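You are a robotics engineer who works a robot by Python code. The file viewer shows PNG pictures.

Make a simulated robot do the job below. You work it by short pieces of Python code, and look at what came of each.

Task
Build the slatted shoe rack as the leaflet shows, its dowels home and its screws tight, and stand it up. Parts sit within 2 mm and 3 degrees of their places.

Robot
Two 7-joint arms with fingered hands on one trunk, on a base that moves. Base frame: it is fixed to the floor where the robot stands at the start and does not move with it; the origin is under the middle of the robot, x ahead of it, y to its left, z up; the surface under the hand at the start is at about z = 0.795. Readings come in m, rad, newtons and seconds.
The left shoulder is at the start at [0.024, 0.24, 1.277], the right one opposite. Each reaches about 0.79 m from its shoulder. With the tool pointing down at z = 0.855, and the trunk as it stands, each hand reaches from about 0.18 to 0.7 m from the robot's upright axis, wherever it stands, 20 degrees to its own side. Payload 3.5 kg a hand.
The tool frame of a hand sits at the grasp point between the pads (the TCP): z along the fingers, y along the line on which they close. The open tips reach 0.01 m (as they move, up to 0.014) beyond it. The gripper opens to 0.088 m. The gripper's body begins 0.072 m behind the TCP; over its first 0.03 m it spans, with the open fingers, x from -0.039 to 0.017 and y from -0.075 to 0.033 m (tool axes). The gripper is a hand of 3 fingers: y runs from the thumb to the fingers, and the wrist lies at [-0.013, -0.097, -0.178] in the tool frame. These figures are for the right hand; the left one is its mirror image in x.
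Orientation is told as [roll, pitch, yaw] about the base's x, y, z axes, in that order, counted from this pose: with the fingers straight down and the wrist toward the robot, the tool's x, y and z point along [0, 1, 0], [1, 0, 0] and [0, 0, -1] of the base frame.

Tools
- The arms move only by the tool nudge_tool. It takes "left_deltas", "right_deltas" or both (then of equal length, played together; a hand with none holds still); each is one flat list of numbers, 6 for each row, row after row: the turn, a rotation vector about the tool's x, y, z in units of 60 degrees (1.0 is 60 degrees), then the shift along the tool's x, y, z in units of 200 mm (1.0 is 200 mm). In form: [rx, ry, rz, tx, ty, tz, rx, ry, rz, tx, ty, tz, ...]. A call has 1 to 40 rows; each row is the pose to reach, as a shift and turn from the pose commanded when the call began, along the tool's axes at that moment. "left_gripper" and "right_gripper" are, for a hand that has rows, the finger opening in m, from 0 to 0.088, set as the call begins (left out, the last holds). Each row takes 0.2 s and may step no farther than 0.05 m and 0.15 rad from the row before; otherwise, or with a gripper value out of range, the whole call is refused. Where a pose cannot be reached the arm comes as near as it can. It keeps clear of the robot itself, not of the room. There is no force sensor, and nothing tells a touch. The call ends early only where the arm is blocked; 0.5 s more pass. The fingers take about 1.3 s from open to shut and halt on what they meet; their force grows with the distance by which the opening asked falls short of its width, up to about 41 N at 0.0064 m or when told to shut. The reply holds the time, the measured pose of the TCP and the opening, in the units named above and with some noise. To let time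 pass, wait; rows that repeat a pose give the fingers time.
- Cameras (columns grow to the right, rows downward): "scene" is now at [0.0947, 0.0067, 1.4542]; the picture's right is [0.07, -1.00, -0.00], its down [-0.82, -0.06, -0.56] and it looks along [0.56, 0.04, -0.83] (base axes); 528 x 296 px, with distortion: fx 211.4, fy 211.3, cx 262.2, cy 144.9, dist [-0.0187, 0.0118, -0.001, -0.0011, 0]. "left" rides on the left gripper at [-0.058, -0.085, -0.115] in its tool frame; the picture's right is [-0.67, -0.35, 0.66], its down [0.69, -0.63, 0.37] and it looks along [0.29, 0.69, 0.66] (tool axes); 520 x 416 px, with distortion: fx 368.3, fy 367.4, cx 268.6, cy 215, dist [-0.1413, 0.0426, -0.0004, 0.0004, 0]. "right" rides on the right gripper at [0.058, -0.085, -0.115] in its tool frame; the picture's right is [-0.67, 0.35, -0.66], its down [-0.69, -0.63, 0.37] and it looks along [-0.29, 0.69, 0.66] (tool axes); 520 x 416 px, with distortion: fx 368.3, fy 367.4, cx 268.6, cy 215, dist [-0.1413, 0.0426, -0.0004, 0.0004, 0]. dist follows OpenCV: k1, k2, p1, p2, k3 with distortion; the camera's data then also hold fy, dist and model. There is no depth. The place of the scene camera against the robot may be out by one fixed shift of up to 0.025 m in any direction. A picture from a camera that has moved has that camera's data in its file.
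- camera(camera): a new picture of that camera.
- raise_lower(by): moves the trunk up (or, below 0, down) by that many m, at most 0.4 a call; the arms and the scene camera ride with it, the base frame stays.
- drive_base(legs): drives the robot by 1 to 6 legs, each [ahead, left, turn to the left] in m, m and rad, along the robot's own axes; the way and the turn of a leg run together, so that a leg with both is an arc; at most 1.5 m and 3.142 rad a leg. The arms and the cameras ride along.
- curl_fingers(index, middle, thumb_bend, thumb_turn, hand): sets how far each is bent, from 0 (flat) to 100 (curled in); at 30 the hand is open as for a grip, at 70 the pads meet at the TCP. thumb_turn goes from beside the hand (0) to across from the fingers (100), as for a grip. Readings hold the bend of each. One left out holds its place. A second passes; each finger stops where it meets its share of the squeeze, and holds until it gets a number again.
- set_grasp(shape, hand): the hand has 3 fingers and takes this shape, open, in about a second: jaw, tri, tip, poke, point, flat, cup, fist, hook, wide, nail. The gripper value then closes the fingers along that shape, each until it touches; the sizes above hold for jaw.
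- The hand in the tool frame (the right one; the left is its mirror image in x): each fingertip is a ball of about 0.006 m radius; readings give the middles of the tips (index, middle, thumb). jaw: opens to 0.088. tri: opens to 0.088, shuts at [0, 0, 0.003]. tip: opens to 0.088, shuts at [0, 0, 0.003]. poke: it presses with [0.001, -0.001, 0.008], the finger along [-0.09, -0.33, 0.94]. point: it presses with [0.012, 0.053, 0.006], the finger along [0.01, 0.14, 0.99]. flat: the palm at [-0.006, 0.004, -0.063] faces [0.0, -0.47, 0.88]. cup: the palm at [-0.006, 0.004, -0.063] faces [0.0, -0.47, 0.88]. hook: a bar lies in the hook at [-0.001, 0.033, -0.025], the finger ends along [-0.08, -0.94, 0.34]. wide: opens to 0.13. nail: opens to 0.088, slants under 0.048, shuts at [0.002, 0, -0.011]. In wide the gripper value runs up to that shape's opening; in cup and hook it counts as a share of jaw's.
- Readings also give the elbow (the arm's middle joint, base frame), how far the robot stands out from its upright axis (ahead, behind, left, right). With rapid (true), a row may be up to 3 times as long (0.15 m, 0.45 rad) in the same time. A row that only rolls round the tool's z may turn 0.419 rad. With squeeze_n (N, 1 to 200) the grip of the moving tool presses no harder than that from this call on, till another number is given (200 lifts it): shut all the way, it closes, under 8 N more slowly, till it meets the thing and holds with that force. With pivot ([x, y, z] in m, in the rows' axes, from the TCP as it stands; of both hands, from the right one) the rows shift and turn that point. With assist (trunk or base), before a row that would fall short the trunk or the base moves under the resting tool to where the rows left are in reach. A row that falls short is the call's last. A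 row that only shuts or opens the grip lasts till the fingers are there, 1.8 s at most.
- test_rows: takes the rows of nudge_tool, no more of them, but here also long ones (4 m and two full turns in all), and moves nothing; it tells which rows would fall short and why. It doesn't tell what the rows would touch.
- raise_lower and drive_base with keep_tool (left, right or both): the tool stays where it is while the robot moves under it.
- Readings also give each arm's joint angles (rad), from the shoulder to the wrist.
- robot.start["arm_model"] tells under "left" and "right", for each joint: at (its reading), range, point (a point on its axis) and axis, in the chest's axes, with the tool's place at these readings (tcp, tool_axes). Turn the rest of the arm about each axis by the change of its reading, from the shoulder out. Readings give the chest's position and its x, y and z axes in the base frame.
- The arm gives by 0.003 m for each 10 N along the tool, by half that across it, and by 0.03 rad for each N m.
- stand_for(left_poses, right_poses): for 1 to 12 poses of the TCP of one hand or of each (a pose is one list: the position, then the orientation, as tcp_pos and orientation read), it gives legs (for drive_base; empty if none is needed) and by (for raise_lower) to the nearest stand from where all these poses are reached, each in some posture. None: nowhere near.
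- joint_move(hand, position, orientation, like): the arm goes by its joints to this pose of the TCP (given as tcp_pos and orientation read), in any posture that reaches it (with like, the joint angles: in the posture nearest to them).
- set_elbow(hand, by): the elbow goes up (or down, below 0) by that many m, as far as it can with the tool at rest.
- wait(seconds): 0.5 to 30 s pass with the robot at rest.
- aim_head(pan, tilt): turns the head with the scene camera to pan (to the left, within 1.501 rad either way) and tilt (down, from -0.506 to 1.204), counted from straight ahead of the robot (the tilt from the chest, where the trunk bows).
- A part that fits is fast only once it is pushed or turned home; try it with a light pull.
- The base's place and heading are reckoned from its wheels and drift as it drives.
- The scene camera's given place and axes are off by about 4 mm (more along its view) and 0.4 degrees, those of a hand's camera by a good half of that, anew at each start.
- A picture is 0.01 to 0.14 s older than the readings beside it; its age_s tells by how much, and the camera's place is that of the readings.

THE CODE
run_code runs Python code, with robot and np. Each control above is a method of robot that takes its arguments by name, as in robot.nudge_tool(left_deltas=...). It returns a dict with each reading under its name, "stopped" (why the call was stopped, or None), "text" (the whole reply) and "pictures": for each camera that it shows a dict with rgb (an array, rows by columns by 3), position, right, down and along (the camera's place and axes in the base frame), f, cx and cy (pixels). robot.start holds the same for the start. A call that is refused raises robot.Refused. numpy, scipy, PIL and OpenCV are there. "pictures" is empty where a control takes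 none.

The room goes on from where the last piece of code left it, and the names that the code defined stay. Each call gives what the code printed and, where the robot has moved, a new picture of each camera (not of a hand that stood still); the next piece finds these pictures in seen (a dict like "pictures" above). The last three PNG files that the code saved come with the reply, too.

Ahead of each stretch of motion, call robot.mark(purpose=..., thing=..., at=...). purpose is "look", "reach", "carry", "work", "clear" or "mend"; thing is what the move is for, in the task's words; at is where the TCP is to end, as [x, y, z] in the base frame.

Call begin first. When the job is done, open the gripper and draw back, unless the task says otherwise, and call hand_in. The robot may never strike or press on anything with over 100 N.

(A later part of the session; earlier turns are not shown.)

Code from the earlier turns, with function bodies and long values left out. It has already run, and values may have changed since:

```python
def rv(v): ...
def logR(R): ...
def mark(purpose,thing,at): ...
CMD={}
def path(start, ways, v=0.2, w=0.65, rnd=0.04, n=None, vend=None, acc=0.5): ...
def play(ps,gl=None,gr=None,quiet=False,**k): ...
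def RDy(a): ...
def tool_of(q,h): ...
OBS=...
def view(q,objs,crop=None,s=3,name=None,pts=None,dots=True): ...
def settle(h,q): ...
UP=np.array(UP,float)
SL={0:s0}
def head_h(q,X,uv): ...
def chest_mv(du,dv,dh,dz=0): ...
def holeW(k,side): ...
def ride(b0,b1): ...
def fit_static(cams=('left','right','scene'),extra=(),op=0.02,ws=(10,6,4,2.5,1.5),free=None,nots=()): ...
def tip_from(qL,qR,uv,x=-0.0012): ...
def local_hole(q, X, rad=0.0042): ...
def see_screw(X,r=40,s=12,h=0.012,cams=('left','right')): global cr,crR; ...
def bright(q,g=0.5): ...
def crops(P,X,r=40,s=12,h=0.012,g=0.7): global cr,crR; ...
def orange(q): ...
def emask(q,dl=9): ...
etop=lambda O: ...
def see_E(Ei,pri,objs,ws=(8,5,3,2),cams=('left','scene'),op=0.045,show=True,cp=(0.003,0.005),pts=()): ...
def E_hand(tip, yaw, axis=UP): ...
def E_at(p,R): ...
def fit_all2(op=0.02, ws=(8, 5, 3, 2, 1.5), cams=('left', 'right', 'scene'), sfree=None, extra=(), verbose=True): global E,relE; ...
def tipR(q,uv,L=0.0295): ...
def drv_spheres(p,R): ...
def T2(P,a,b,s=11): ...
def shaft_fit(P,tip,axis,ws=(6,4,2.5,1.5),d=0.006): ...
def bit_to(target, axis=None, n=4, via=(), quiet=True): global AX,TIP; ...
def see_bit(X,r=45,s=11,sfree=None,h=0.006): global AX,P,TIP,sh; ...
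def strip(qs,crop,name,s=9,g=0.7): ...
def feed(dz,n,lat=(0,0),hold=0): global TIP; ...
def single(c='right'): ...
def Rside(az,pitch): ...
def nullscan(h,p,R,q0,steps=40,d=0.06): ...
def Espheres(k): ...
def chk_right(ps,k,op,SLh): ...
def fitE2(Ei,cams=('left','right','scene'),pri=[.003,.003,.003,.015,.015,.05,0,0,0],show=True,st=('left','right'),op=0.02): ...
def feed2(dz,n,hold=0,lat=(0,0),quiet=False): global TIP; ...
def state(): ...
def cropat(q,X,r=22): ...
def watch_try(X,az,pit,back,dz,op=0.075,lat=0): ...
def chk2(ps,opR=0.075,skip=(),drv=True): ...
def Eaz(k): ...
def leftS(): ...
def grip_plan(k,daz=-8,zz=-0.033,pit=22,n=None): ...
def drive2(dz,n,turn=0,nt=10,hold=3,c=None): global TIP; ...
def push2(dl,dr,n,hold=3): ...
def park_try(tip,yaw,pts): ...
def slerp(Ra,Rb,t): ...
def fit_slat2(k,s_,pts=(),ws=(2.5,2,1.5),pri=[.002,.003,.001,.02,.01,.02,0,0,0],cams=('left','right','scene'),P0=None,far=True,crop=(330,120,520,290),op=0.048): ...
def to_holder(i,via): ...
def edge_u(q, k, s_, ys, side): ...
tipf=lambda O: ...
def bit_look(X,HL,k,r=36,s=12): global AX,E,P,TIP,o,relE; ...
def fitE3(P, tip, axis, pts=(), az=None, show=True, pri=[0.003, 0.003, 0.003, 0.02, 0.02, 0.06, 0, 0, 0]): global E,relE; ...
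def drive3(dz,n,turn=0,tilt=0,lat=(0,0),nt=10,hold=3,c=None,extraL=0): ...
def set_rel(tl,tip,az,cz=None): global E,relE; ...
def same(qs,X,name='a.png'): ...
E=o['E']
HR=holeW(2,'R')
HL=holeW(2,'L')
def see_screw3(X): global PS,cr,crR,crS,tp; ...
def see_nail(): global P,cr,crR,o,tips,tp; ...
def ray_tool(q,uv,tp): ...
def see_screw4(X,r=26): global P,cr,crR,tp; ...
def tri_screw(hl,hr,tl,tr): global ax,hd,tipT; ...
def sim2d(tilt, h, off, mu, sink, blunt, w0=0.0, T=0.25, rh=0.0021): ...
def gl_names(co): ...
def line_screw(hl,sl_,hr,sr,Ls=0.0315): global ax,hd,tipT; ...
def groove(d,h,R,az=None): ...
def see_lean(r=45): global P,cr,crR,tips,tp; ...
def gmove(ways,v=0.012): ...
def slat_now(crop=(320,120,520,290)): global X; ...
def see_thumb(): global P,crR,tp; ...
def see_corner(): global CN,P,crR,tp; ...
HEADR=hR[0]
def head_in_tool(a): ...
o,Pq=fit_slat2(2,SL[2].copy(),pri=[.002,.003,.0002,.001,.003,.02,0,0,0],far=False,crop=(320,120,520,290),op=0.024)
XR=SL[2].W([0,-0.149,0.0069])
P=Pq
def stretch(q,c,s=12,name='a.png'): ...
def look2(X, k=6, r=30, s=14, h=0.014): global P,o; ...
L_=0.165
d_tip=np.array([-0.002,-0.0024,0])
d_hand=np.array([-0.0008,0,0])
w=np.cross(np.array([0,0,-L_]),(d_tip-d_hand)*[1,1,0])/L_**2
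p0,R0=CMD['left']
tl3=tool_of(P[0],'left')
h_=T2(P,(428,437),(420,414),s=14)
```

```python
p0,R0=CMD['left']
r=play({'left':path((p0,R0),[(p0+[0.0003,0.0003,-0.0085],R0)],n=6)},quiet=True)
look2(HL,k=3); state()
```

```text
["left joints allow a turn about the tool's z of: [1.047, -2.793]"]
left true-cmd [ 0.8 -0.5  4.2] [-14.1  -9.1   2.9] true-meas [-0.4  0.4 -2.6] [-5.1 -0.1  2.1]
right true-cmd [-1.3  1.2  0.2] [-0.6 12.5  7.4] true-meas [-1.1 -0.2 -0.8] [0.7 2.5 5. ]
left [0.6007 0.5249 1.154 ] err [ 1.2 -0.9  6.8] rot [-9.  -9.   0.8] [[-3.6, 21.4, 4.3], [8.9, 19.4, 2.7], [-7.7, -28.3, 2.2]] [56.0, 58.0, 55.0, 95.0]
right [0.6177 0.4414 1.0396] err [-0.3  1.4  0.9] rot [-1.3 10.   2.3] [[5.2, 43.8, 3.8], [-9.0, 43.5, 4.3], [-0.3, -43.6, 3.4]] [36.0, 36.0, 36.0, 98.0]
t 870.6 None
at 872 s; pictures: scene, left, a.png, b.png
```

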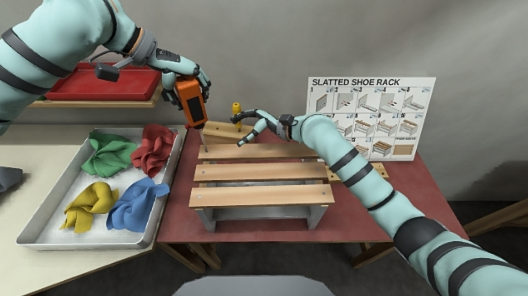

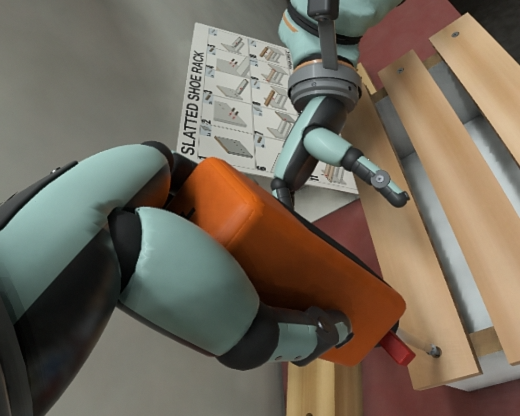

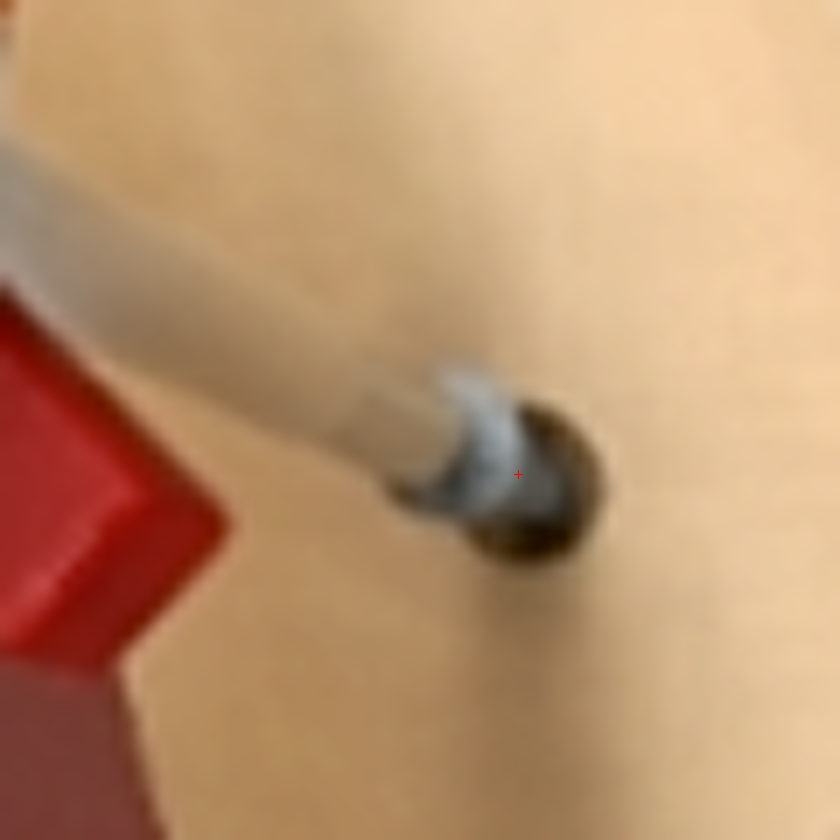

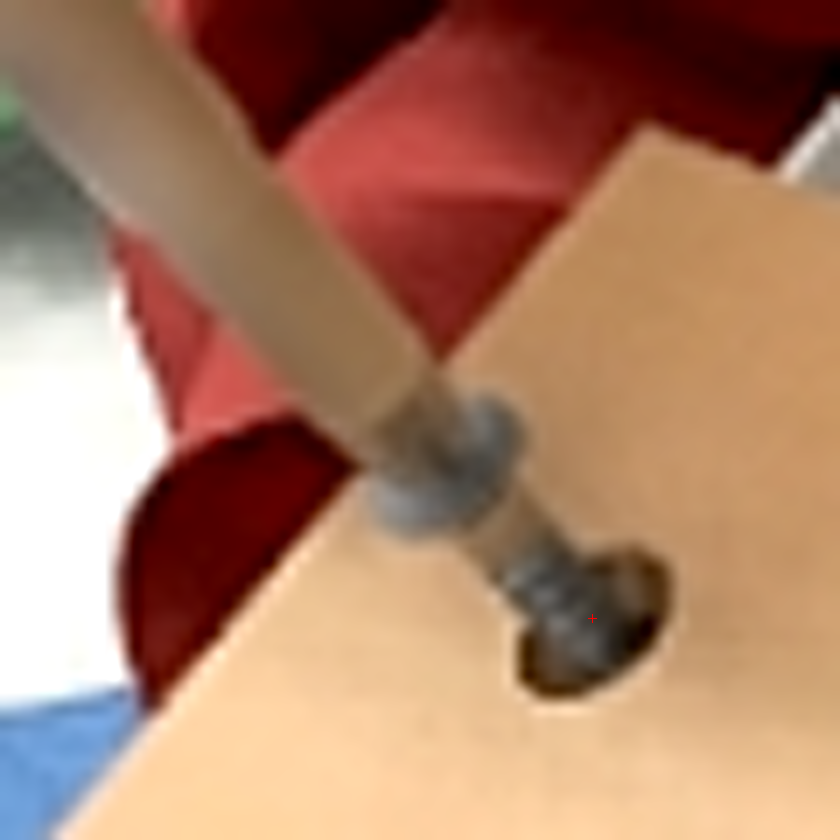

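```python
h_=T2(P,(450,445),(446,466),s=14); print(h_,(h_[0]-HL)*1e3)
tl=tool_of(P[0],'left'); print('az fit',Eaz(o['E']))
set_rel(tl,np.r_[HL[:2],h_[0][2]-0.0035],119.0)
OBS.pop('scL',None)
settle('right',P[1])
oE,PE=fitE2(E,show=True)
SLh=leftS(); pth,G,Rs=grip_plan(E,zz=-0.032,pit=14); print(len(pth),G); chk_right(pth,E,0.075,SLh)
```

```text
(array([0.5948, 0.5274, 0.9913]), [0.0, 0.0]) [-0.2212  0.3926 11.8252]
az fit 127.24783351064688
E p [0.5945 0.5266 1.1555] z-axis [-0.0031 -0.0026  1.    ] x-axis [ 0.4848 -0.8746 -0.0008] dim [ 41.1  41.1 107.6] 119.0 [-0.0051 -0.0031 -0.0041] [-0.0382  0.0338 -0.9987]
right true-cmd mm [-1.3  1.2  0.2] mrad [-0.6 12.5  7.4]
E p [0.5946 0.5264 1.153 ] z-axis [ 0.0008 -0.0124  0.9999] x-axis [ 0.5223 -0.8527 -0.011 ] dim [ 41.1  41.1 107.6] tip [0.5944 0.5285 0.9853] az 121.5
left true [0.6009 0.5258 1.1497] true-meas [ 0.2  0.9 -4.3] true-cmd [1.4 0.  2.5] E in hand [-5.8 -2.6 -3.3]
right true [0.6163 0.4411 1.0398] true-meas [-1.3 -0.4  0.2] true-cmd [-0.3 -0.2  1. ] E in hand [138.   -1.6  38.8]
8 [0.5956 0.524  1.1242]
left/body/nose/room [(98, 80, 61, 46), (84, 68, 51, 53), (63, 51, 40, 62), (41, 39, 37, 61), (24, 25, 33, 59), (15, 13, 32, 56), (7, 11, 28, 54), (4, 10, 28, 54)]
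0.0001 [ 0.73  0.21 -0.56  1.56  1.5  -0.86  1.02] [0.04 0.04 0.03 0.01 0.07 0.03 0.05]
every row is in reach
right fingertips at the last pose, as now bent (base frame): [[0.714, 0.436, 1.129], [0.715, 0.433, 1.115], [0.63, 0.416, 1.125]]
at 875 s; pictures: scene, a.png, b.png
```

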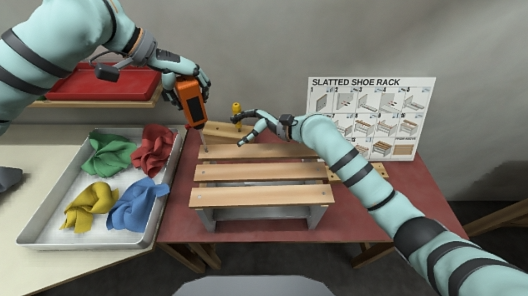

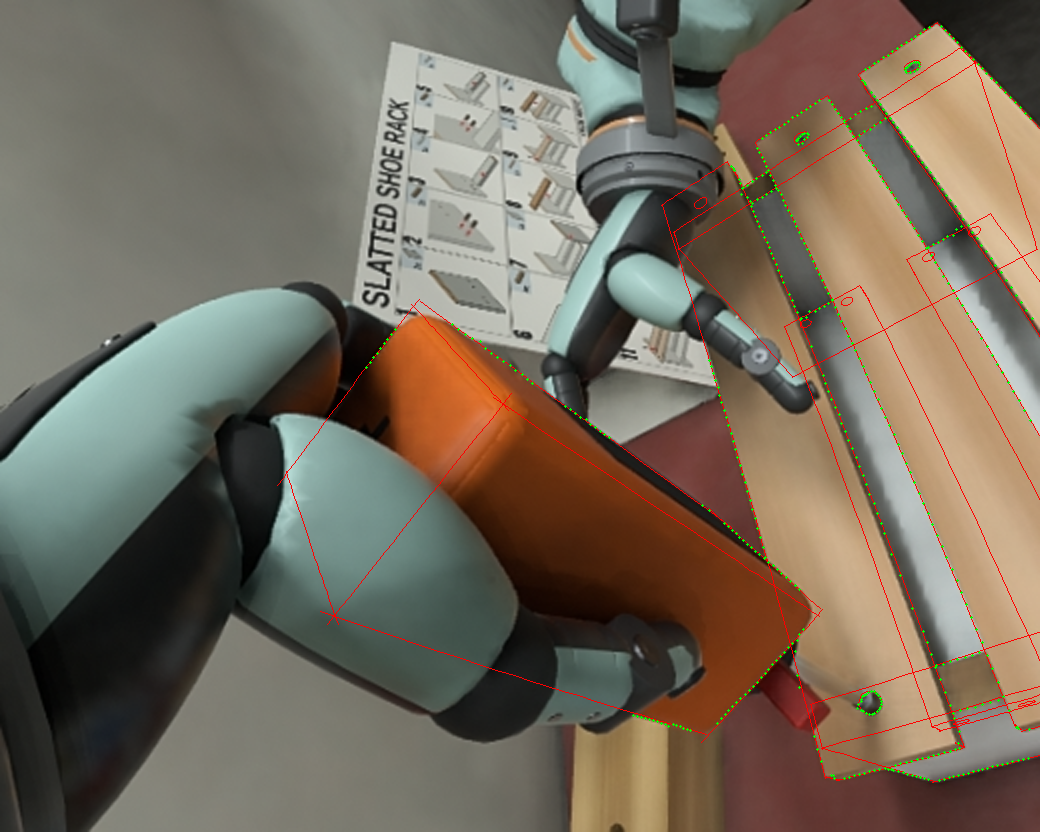

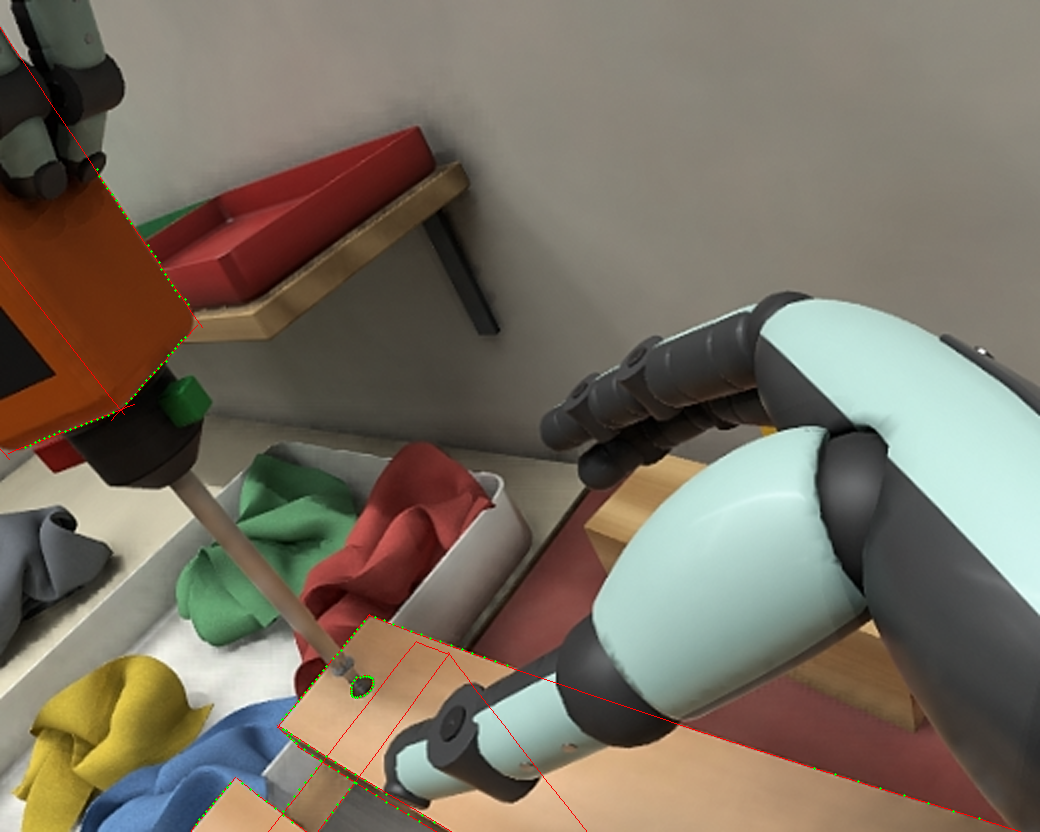

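```python
E=oE['E']; E_b=E.copy()
SLh=leftS(); pth,G,Rs=grip_plan(E,zz=-0.032,pit=14); print(len(pth),G); chk_right(pth,E,0.075,SLh)
mark('reach','electric driver (second hand, against the torque)',G)
r=play({'right':pth+[pth[-1]]},gr=0.075)
oE,PE=fitE2(E); state()
```

```text
8 [0.5957 0.5241 1.1217]
left/body/nose/room [(98, 79, 60, 46), (85, 67, 50, 53), (63, 50, 40, 62), (42, 39, 37, 60), (26, 24, 33, 58), (17, 13, 32, 56), (9, 11, 28, 54), (6, 10, 28, 54)]
0.0001 [ 0.75  0.21 -0.56  1.52  1.6  -0.88  0.94] [0.05 0.03 0.03 0.03 0.09 0.03 0.04]
every row is in reach
right fingertips at the last pose, as now bent (base frame): [[0.714, 0.438, 1.127], [0.715, 0.435, 1.113], [0.63, 0.414, 1.123]]
right n 9 at [0.5969 0.5249 1.1231] err mm [1.2 0.8 1.4] rot [-0.006  0.01  -0.002] grip 0.0766 q [ 0.76  0.22 -0.59  1.52  1.59 -0.86  0.96]
["right joints allow a turn about the tool's z of: [2.094, -1.396]"]
E p [0.5949 0.5266 1.1527] z-axis [ 0.002  -0.0145  0.9999] x-axis [ 0.6089 -0.7932 -0.0128] dim [ 41.1  41.1 107.6] tip [0.5945 0.529  0.985 ] az 127.5
left true [0.5995 0.5255 1.1502] true-meas [-2.1 -0.5 -1.3] true-cmd [-0.  -0.3  3.1] E in hand [-4.  -2.5 -2.5]
right true [0.5976 0.5276 1.1213] true-meas [ 0.7  2.7 -1.8] true-cmd [ 1.9  3.5 -0.4] E in hand [30.5 -3.5 -7.3]
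left [0.6016 0.526  1.1515] err [2.1 0.2 4.3] rot [-7.8 -6.5  3.7] [[-5.1, 22.2, 3.7], [8.9, 19.4, 2.7], [-6.5, -27.1, 2.2]] [56.0, 58.0, 55.0, 96.0]
right [0.5969 0.5249 1.1231] err [1.2 0.8 1.4] rot [-5.7  9.5 -2.3] [[5.2, 43.8, 3.8], [-9.0, 43.5, 4.3], [-0.3, -43.6, 3.4]] [36.0, 36.0, 36.0, 98.0]
t 877.6 None
at 878 s; pictures: scene, right, a.png, b.png
```

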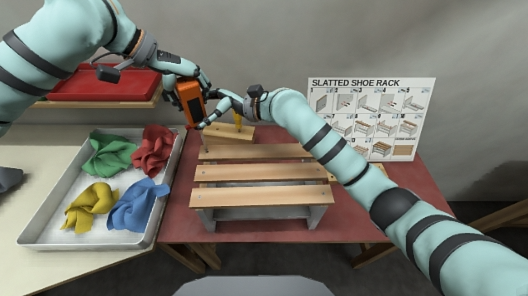

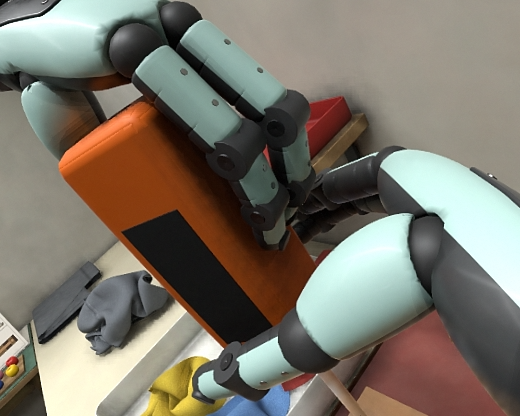

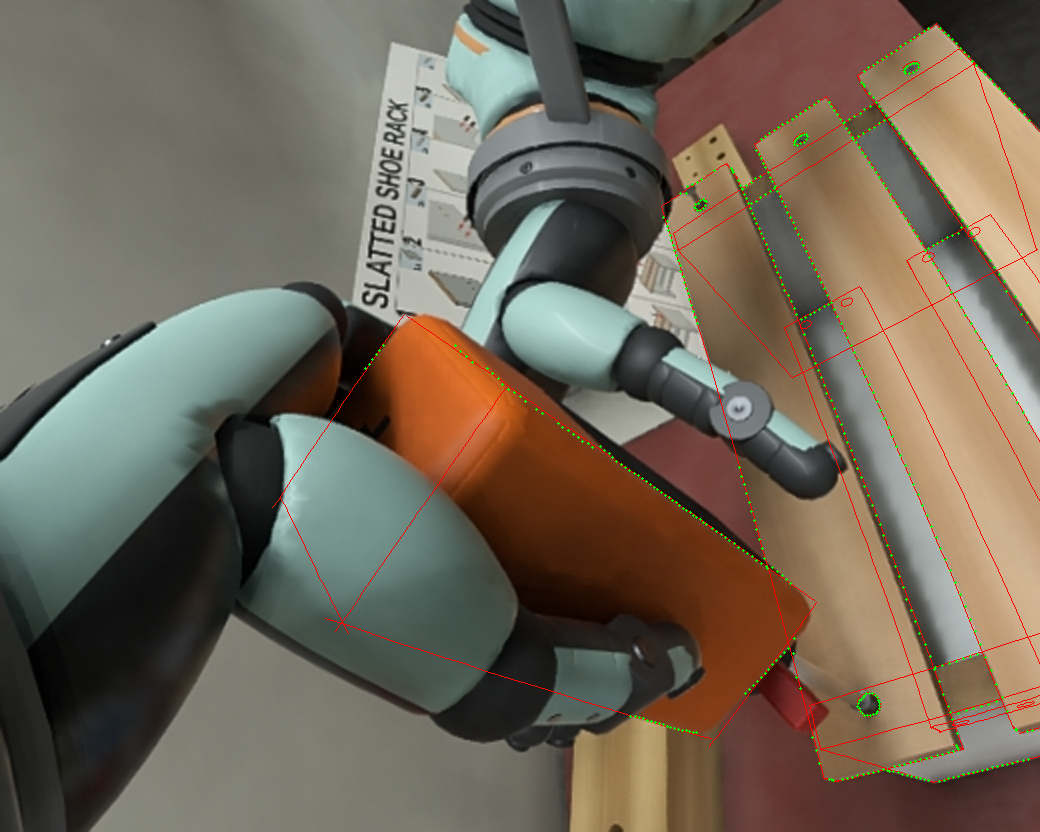

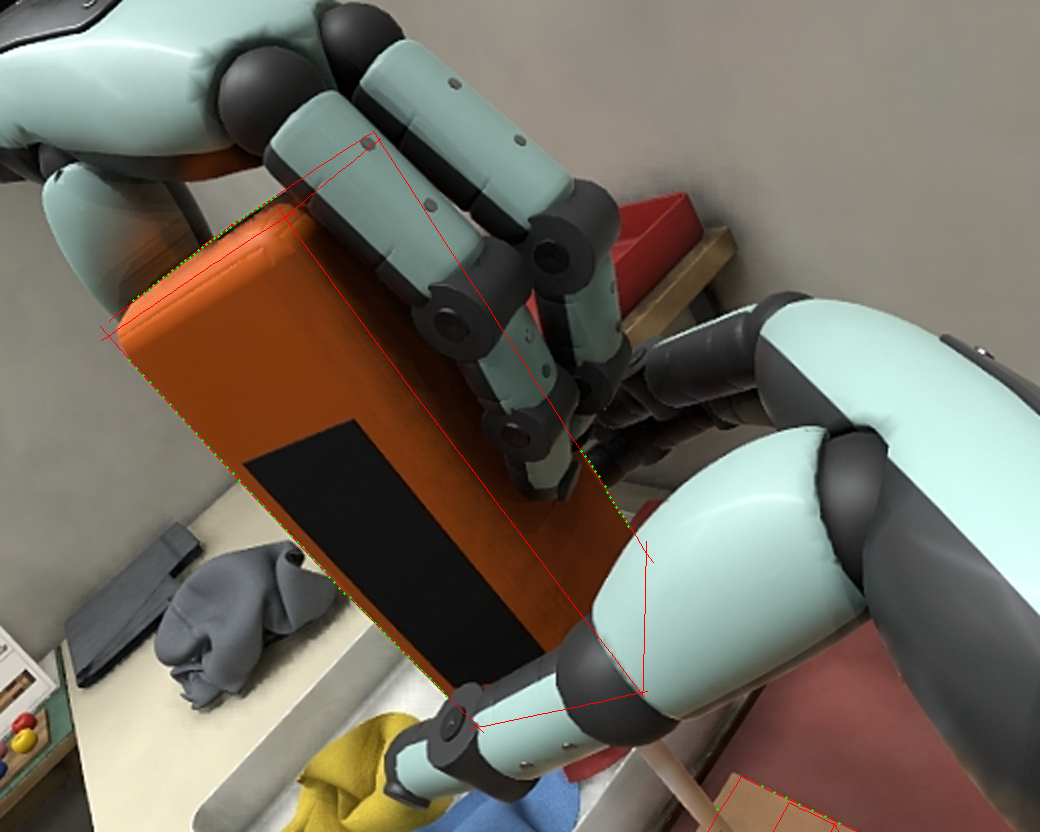

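```python
E=E_b
mark('work','back left screw: drive it home with the electric driver',CMD['left'][0]-[0,0,0.02])
r=play({'right':[CMD['right']]},gr=0.028,squeeze_n=41,quiet=True); state()
ux=(UP@CMD['left'][1]); print(ux)
oE,PE=fitE2(E)
```

```text
["right joints allow a turn about the tool's z of: [2.094, -1.396]"]
left [0.6016 0.5258 1.1514] err [ 2.1 -0.   4.2] rot [-7.8 -6.5  1.7] [[-5.1, 22.2, 3.7], [8.6, 20.9, 3.2], [-7.3, -26.6, 3.1]] [56.0, 58.0, 55.0, 96.0]
right [0.5973 0.5259 1.1244] err [1.6 1.7 2.7] rot [-6.   5.  -1.3] [[0.0, 22.4, 2.8], [-9.4, 22.7, 4.9], [-1.3, -25.7, 3.9]] [55.0, 54.0, 60.0, 100.0]
t 879.3 None
[-0.0344  0.0325 -0.9989]
E p [0.5937 0.5263 1.1537] z-axis [-0.0036 -0.0087  1.    ] x-axis [ 0.4886 -0.8725 -0.0058] dim [ 41.1  41.1 107.6] tip [0.5943 0.5277 0.986 ] az 119.3
left true [0.5999 0.5253 1.1501] true-meas [-1.7 -0.5 -1.3] true-cmd [ 0.4 -0.5  2.9] E in hand [-5.6 -2.9 -3.6]
right true [0.5964 0.5244 1.124 ] true-meas [-0.8 -1.5 -0.4] true-cmd [0.7 0.2 2.3] E in hand [29.5 -2.1 -4.5]
at 879 s; pictures: scene, right, a.png, b.png
```

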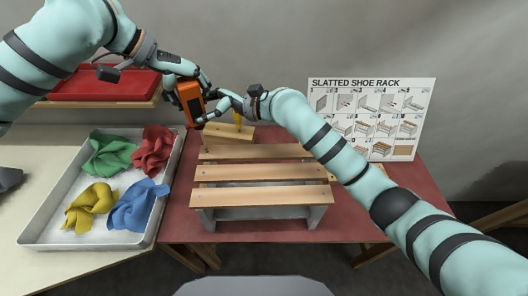

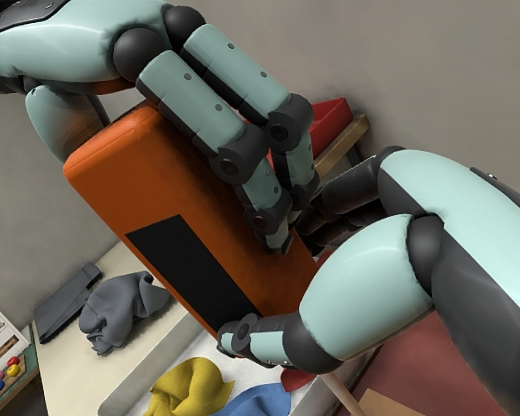

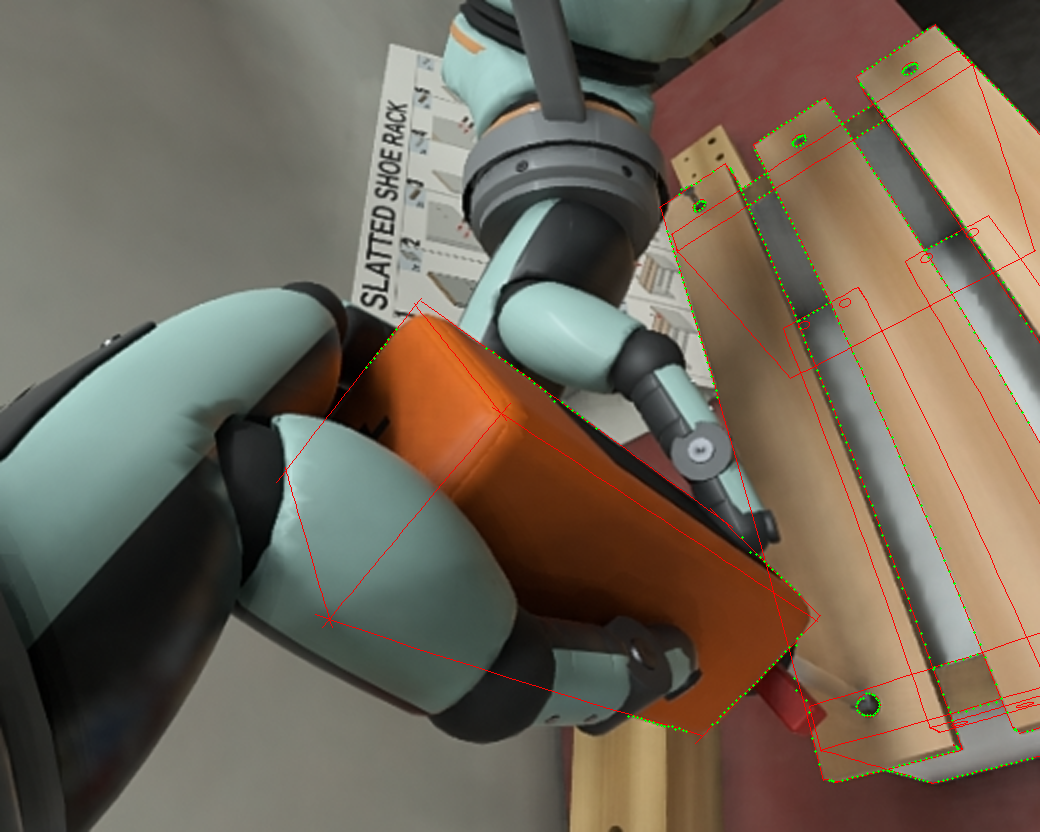

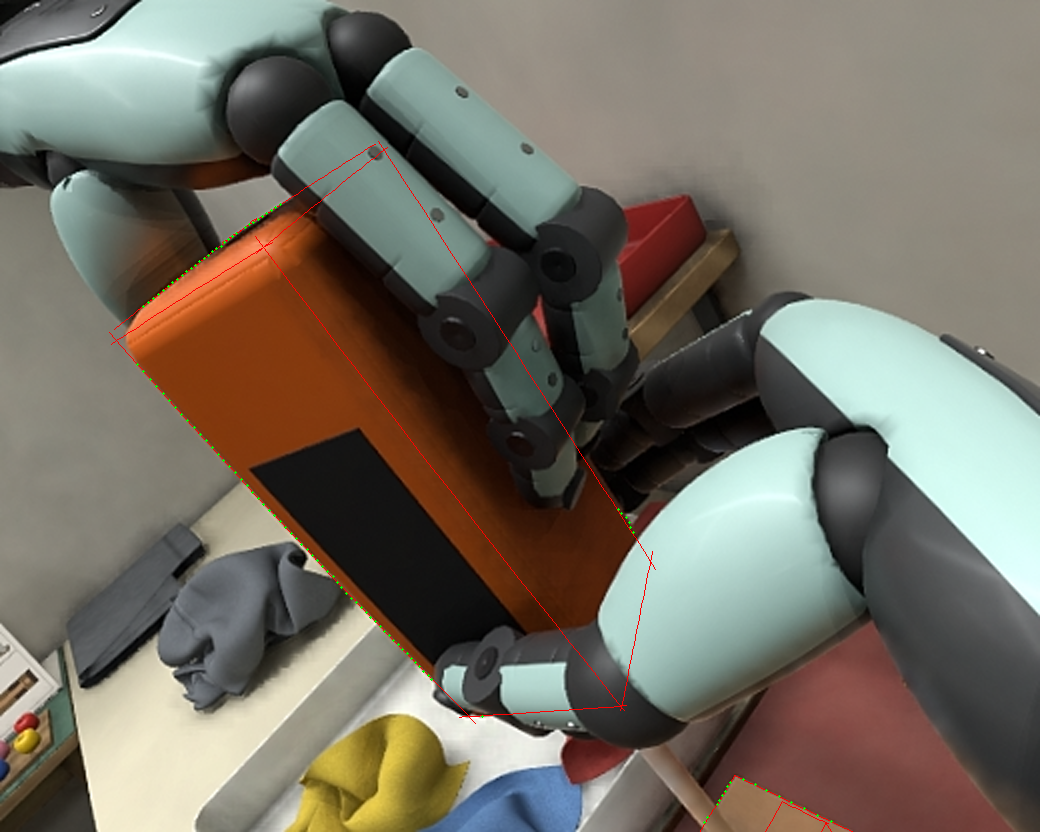

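```python
E=oE['E']
r=drive3(0.020,27,turn=-9,tilt=0.045,c=E.W([0,0,-0.031]))
Ei=E.copy(); Ei.p=E.p-[0,0,0.011]
oE,PE=fitE2(Ei,show=False); q0=PE[0]
view(PE[1],oE,s=2,name='b.png'); same([q0],HL)
```

```text
["left joints allow a turn about the tool's z of: [1.222, -1.92]", "right joints allow a turn about the tool's z of: [2.094, -0.175]"]
left [0.6003 0.5251 1.138 ] err [ 0.9 -0.6 10.8] rot [-13.8  -4.5   5.5] [[-4.2, 22.1, 3.0], [10.5, 18.5, 3.3], [-6.4, -28.0, 2.0]] [57.0, 58.0, 55.0, 96.0]
right [0.5956 0.5238 1.1083] err [ 0.3 -0.1  6.6] rot [ 5.4  1.4 15.8] [[5.6, 24.3, 4.2], [-8.6, 25.2, 4.7], [0.8, -25.9, 2.0]] [54.0, 52.0, 55.0, 100.0]
t 885.8 None
E p [0.592  0.525  1.1421] z-axis [-0.0195 -0.0159  0.9997] x-axis [ 0.498  -0.8672 -0.004 ] dim [ 41.1  41.1 107.6] tip [0.5953 0.5276 0.9744] az 119.9
left true [0.5987 0.5236 1.1369] true-meas [-1.6 -1.6 -1.1] true-cmd [-0.7 -2.2  9.7] E in hand [-5.8 -3.4 -5.4]
right true [0.5946 0.5242 1.105 ] true-meas [-1.   0.4 -3.3] true-cmd [-0.7  0.3  3.3] E in hand [36.3 -2.3 -7.4]
at 886 s; pictures: scene, right, left, b.png, a.png
```

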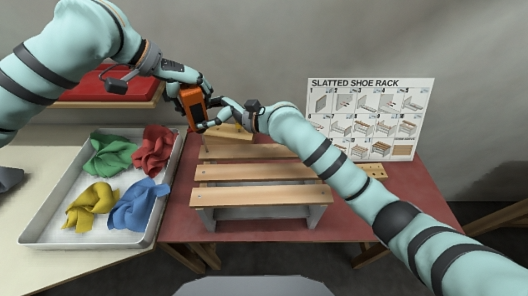

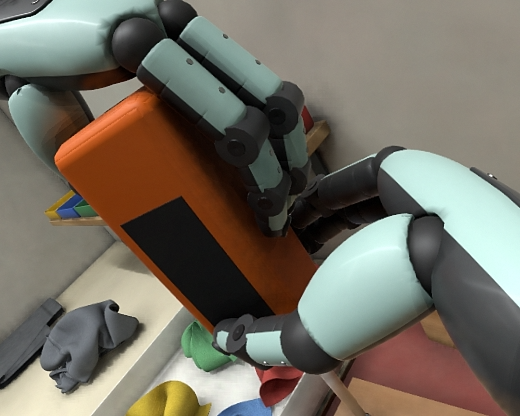

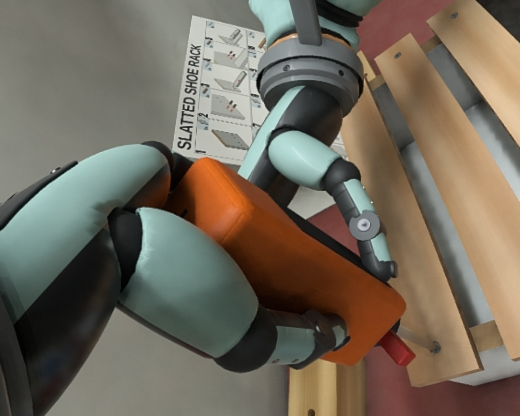

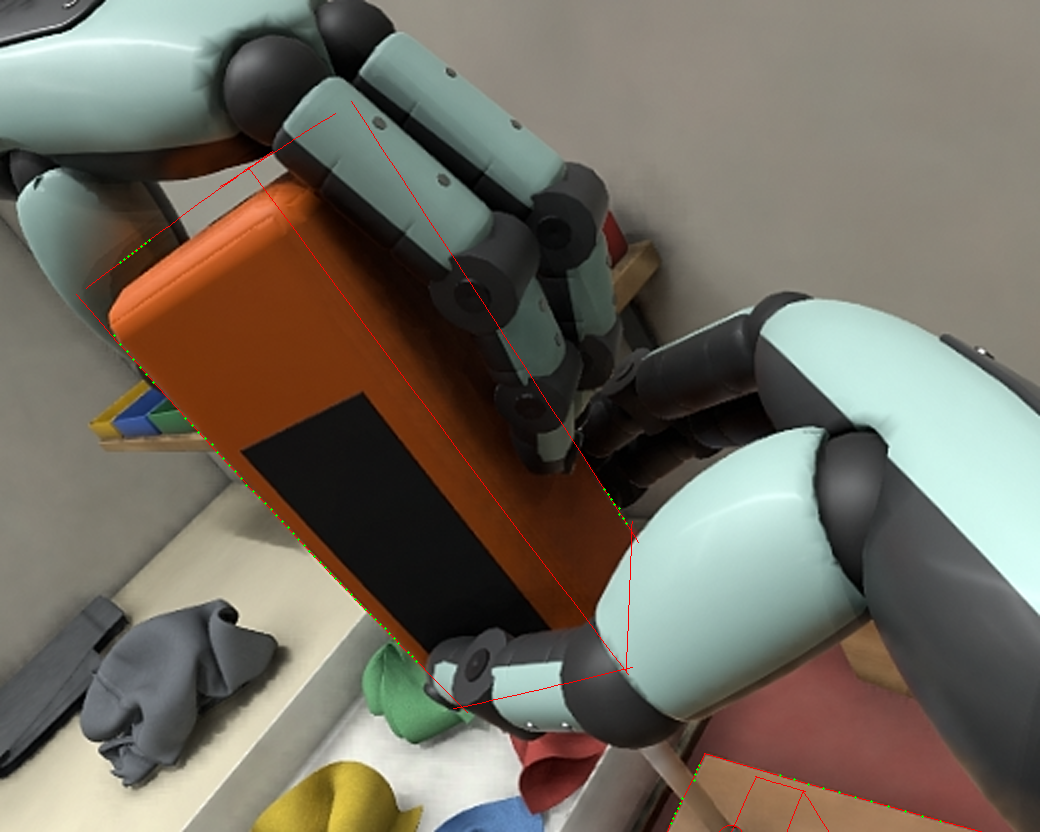

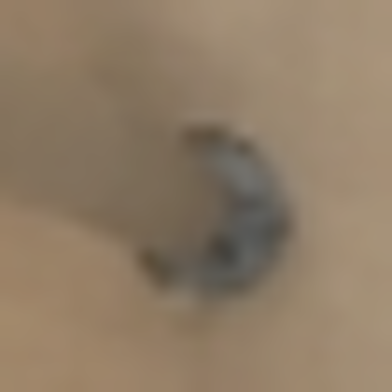

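```python
r=push2(0.005,0.002,4)
oE2,PE2=fitE2(oE['E'],show=False); q1=PE2[0]; same([q0,q1],HL)
```

```text
["left joints allow a turn about the tool's z of: [1.222, -1.92]", "right joints allow a turn about the tool's z of: [2.094, -0.175]"]
left [0.5984 0.5246 1.1362] err [-1.  -1.1 14. ] rot [ -9.6 -10.3   4.8] [[-4.2, 22.1, 3.0], [10.5, 18.5, 3.3], [-7.1, -27.5, 2.0]] [57.0, 59.0, 55.0, 96.0]
right [0.5949 0.524  1.1073] err [-0.4  0.1  7.6] rot [ 7.3  1.9 11.8] [[6.4, 23.2, 4.0], [-8.2, 24.8, 3.8], [1.3, -24.4, 1.8]] [54.0, 53.0, 55.0, 100.0]
t 887.7 None
E p [0.5909 0.5249 1.1414] z-axis [-0.0239 -0.0235  0.9994] x-axis [ 0.5526 -0.8334 -0.0064] dim [ 41.1  41.1 107.6] tip [0.5949 0.5288 0.9738] az 123.5
left true [0.597  0.5233 1.1355] true-meas [-1.4 -1.3 -0.7] true-cmd [-2.4 -2.4 13.3] E in hand [-5.1 -3.3 -6.1]
right true [0.593  0.5223 1.1067] true-meas [-2.  -1.7 -0.6] true-cmd [-2.3 -1.6  7. ] E in hand [34.5 -1.5 -5.2]
at 888 s; pictures: scene, a.png
```

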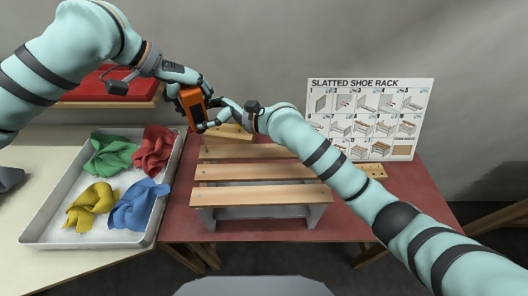

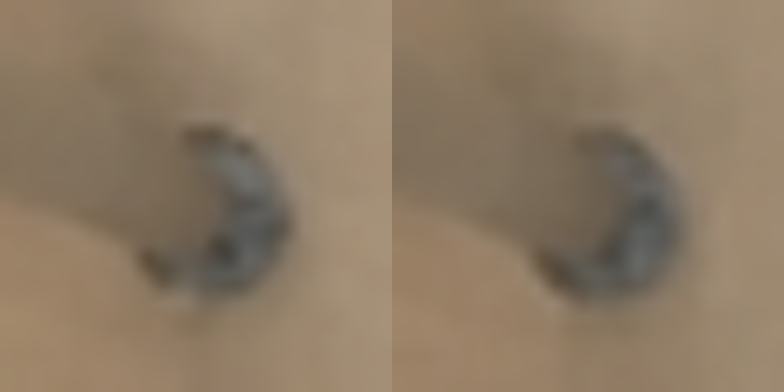

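```python
E=oE['E']
mark('clear','back left screw',CMD['left'][0]+[0,0,0.053])
ps={'left':path(CMD['left'],[(CMD['left'][0]+[0,0,0.013],CMD['left'][1])],n=4),'right':path(CMD['right'],[(CMD['right'][0]+[0,0,0.007],CMD['right'][1])],n=4)}
r=play(ps,quiet=True); state()
pr,Rr=CMD['right']; pl,Rl=CMD['left']
pR=[(pr,Rr)]*2+path((pr,Rr),[(pr-0.065*Rr[:,2]-[0,0,0.012],Rr)],n=6)
pL=[(pl,Rl)]*4+path((pl,Rl),[(pl+[0,0,0.038],Rl)],n=4)
ps={'left':pL,'right':pR}
relE=((E.p-CMD['left'][0])@CMD['left'][1],CMD['left'][1].T@E.R); print(relE[0])
chk2(ps)
```

```text
["left joints allow a turn about the tool's z of: [1.222, -2.793]", "right joints allow a turn about the tool's z of: [2.094, -0.175]"]
left [0.6008 0.5259 1.139 ] err [1.4 0.2 3.8] rot [-10.2   0.1   1.4] [[-4.9, 20.5, 2.9], [10.1, 20.5, 3.0], [-5.6, -28.0, 1.5]] [56.0, 57.0, 55.0, 97.0]
right [0.5978 0.5257 1.1091] err [2.5 1.8 2.4] rot [-0.3  7.2  7.8] [[3.6, 22.6, 4.3], [-9.6, 24.7, 3.8], [-0.3, -26.6, 3.6]] [55.0, 54.0, 55.0, 100.0]
t 889.0 None
[-0.0071 -0.0016 -0.007 ]
[(7, 11, 56, 'trunk', -1, 's2'), (7, 11, 56, 'trunk', -1, 's2'), (8, 11, 56, 'trunk', -1, 's2'), (13, 12, 58, 'trunk', -1, 's2'), (21, 18, 60, 'trunk', 3, 's2'), (37, 29, 63, 'trunk', 17, 's2'), (52, 33, 64, 'trunk', 32, 's2'), (57, 35, 65, 'trunk', 36, 's2')]
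left 0.0001 [ 1.06  0.95 -0.61  1.81  2.07 -1.59  0.21] [0.03 0.01 0.   0.01 0.03 0.02 0.02]
right 0.0001 [ 0.65  0.37 -0.57  1.66  1.48 -0.75  1.04] [0.   0.04 0.01 0.01 0.06 0.01 0.04]
every row is in reach
at 889 s; pictures: scene, right
```

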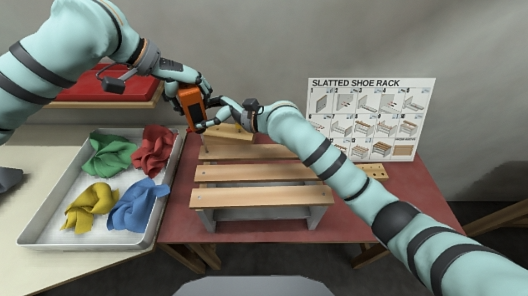

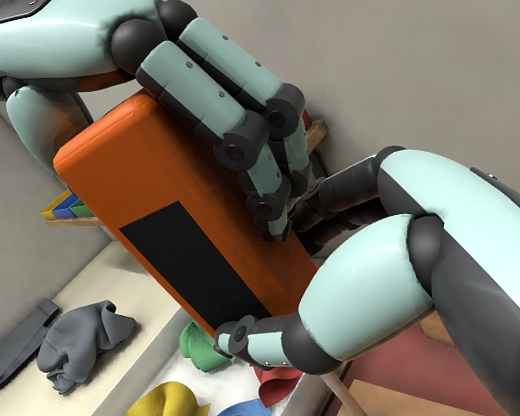

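```python
relE=(np.array([-0.0055,-0.003,-0.0045]),CMD['left'][1].T@E.R)
print(HEADR,HR,XR,(HEADR-HR)*1e3)
print(watch_try(HR,112,22,0.09,0.062))
pw,Rw=watch_try(HR,112,22,0.09,0.062)[:2]
pL1,RL1=E_hand(HEADR+[0,0,0.013],-66); print(pL1,logR(RL1@RDy(-66).T))
pr,Rr=CMD['right']; pl,Rl=CMD['left']
back=pr-0.07*Rr[:,2]-[0,0,0.012]
pR=[(pr,Rr)]*2+path((pr,Rr),[(back,Rr),(pw+[0,0,0.03],Rw),(pw,Rw)],v=0.18,rnd=0.035)
pL=[(pl+[0,0,0.0008*min(i+1,2)],Rl) for i in range(4)]
pL+=path(pL[-1],[(pl+[0,0,0.045],Rl),(pL1+[0,0.02,0.012],RL1),(pL1,RL1)],v=0.16,rnd=0.02)
n=max(len(pL),len(pR)); print(len(pL),len(pR))
ps={'left':pL+[pL[-1]]*(n-len(pL)),'right':pR+[pR[-1]]*(n-len(pR))}
chk2(ps); print(list(OBS))
```

```text
[0.6041 0.2321 0.994 ] [0.6034 0.2292 0.979 ] [0.6036 0.2297 0.9791] [ 0.731   2.9493 15.0008]
(array([0.6371, 0.1457, 1.041 ]), array([[-0.1403,  0.9272, -0.3473],
       [ 0.3473,  0.3746,  0.8597],
       [ 0.9272,  0.    , -0.3746]]), [[180.0, 346.0], [168.0, 332.0], [192.0, 360.0]], [False, False, True], np.float64(40.0), np.float64(0.251))
[0.6103 0.2314 1.1703] [-0.0425 -0.0045 -0.    ]
18 17
[(7, 9, 56, 'trunk', -2, 's2'), (7, 9, 56, 'trunk', -2, 's2'), (11, 10, 56, 'trunk', -2, 's2'), (17, 14, 59, 'trunk', -2, 's2'), (31, 35, 64, 'trunk', 3, 's2'), (62, 55, 68, 'trunk', 20, 's2'), (93, 73, 73, 'trunk', 39, 's2'), (101, 78, 76, 'trunk', 41, 's2'), (106, 81, 79, 'trunk', 41, 's2'), (111, 85, 82, 'trunk', 42, 's2'), (117, 89, 82, 'scR', 42, 's2'), (122, 93, 78, 'scR', 42, 's2'), (127, 97, 81, 'scR', 42, 's2'), (132, 101, 89, 'trunk', 42, 'trunk'), (136, 100, 89, 'trunk', 37, 'trunk'), (133, 91, 83, 's2', 29, 'scR'), (125, 82, 79, 's2', 17, 'scR'), (121, 78, 79, 's2', 14, 'scR')]
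left 0.0001 [ 1.47  0.21 -0.89  1.27  1.65 -1.43  0.52] [0.06 0.08 0.04 0.09 0.05 0.02 0.06]
right 0.0001 [ 0.56  0.76 -0.25  1.12  2.51 -1.52  0.32] [0.02 0.08 0.05 0.1  0.14 0.11 0.1 ]
every row is in reach
['table', 'table2', 'tray', 'A', 'B', 'block', 'Y', 'holder', 'leaflet', 'wall', 'rail0', 'rail1', 'shelf', 'trunk', 'cloth', 's0', 's1', 's2', 'scR']
at 889 s; pictures: scene
```

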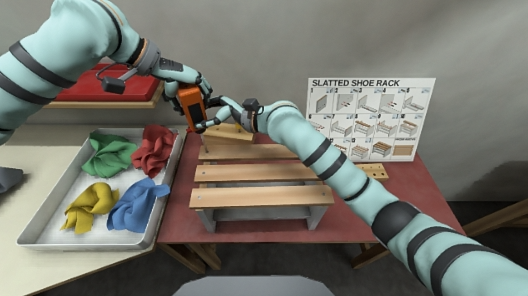

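```python
mark('carry','electric driver to the back right screw',pL1)
r=play(ps,gr=0.075)
bit_look(XR,HR,2); state()
```

```text
left n 18 at [0.6127 0.2331 1.1737] err mm [2.4 1.7 3.4] rot [-0.011 -0.004 -0.003] grip 0.0327 q [ 1.48  0.23 -0.88  1.29  1.66 -1.43  0.52]
right n 18 at [0.638  0.1457 1.0413] err mm [ 1.  -0.   0.3] rot [0.    0.01  0.001] grip 0.0741 q [ 0.56  0.77 -0.24  1.16  2.5  -1.51  0.35]
["left joints allow a turn about the tool's z of: [0.873, -1.745]", "right joints allow a turn about the tool's z of: [2.094, -0.698]"]
left true-cmd mm [ 4.7 -0.7  1.1] mrad [-11.6  -2.1   2.1]
right true-cmd mm [ 1.5 -1.   1.2] mrad [ 1.  10.   3.5]
E [0.6084 0.2316 1.1753] tip [0.6087 0.2295 1.0076] axis [ -1.4  12.6 999.9] az 123.0 in hand [-5.7 -3.3 -4. ]
left [0.6127 0.2331 1.1737] err [-2.3  2.4  2.3] rot [-10.7  -3.9  -2.7] [[-4.3, 22.2, 4.3], [9.0, 19.7, 3.0], [-7.0, -28.3, 2.7]] [56.0, 57.0, 54.0, 96.0]
right [0.638  0.1457 1.0413] err [-0.5  1.  -0.9] rot [0.5 9.9 0.7] [[4.9, 44.3, 3.0], [-10.4, 43.5, 4.1], [0.3, -44.9, 2.4]] [36.0, 36.0, 37.0, 98.0]
t 894.8 None
at 895 s; pictures: scene, right, left, a.png, b.png
```

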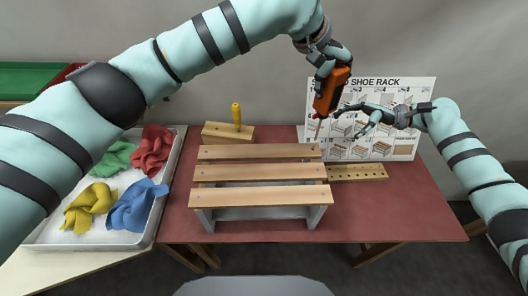

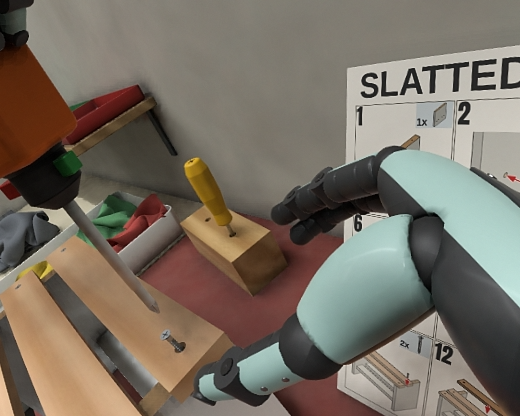

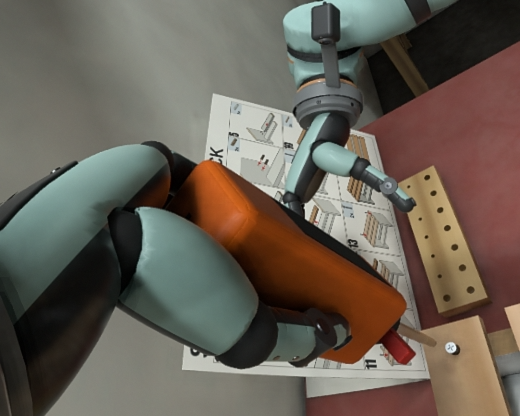

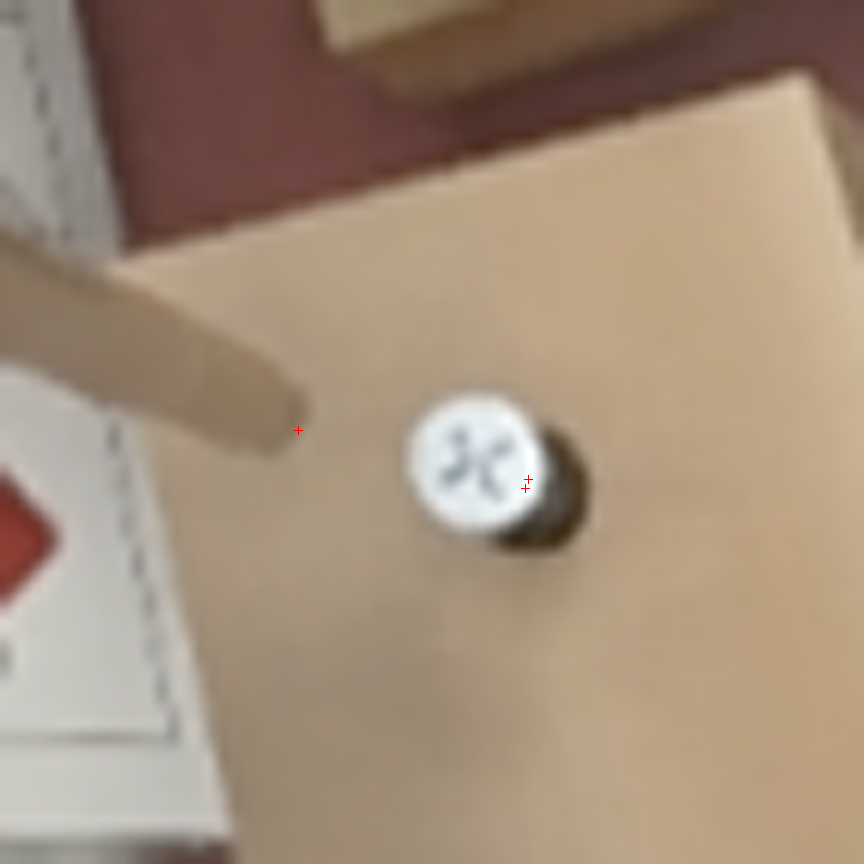

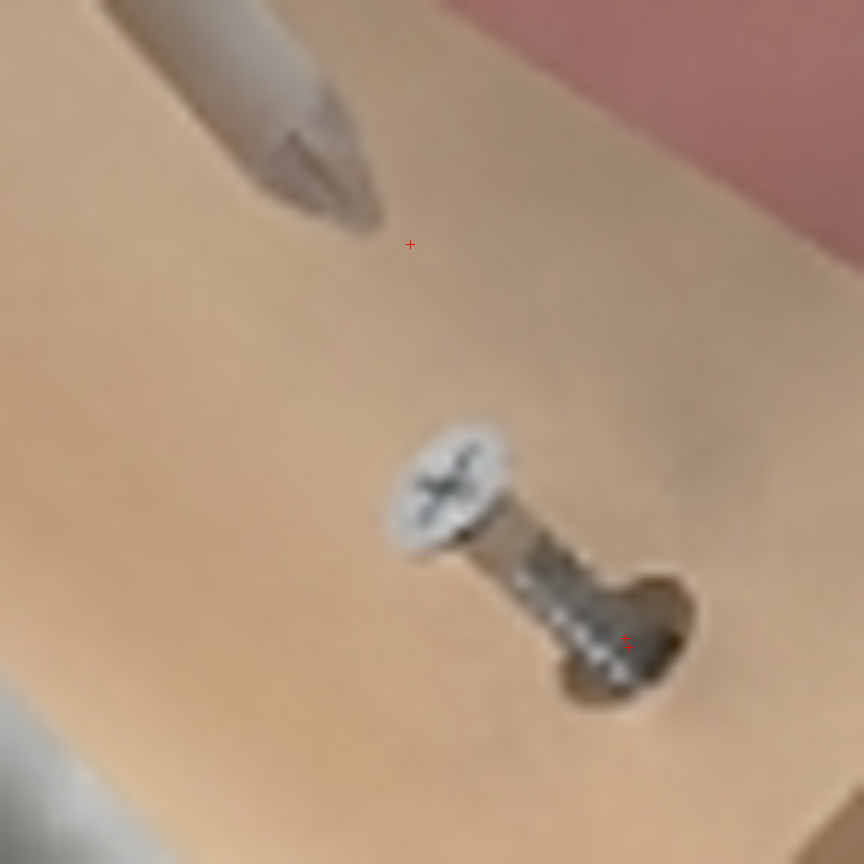

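```python
t_=T2(P,(292,428),(374,228),s=12); h_=T2(P,(477,462),(448,488),s=12); x_=T2(P,(530,488),(627,640),s=12)
print(t_,h_,x_); print('head-HR',(h_[0]-HR)*1e3,'tip-head',(t_[0]-h_[0])*1e3,'hole-HR',(x_[0]-HR)*1e3)
res=fit_slat2(2,SL[2].copy(),pri=[.002,.003,.0002,.001,.003,.02,0,0,0],far=False)
```

```text
(array([0.6081, 0.2298, 1.0097]), [0.0003, 0.0003]) (array([0.6022, 0.2306, 0.9941]), [0.0001, 0.0001]) (array([0.6035, 0.2297, 0.979 ]), [0.0001, 0.0001])
head-HR [-1.1229  1.4139 15.095 ] tip-head [ 5.909  -0.8324 15.6204] hole-HR [ 0.1456  0.5381 -0.0791]
left hole [ 3.01 -0.13 -0.47] right hole [-0.37 -0.21  0.05] rot [ -1.6  -6.  -11.3]
at 895 s; pictures: a.png, b.png
```

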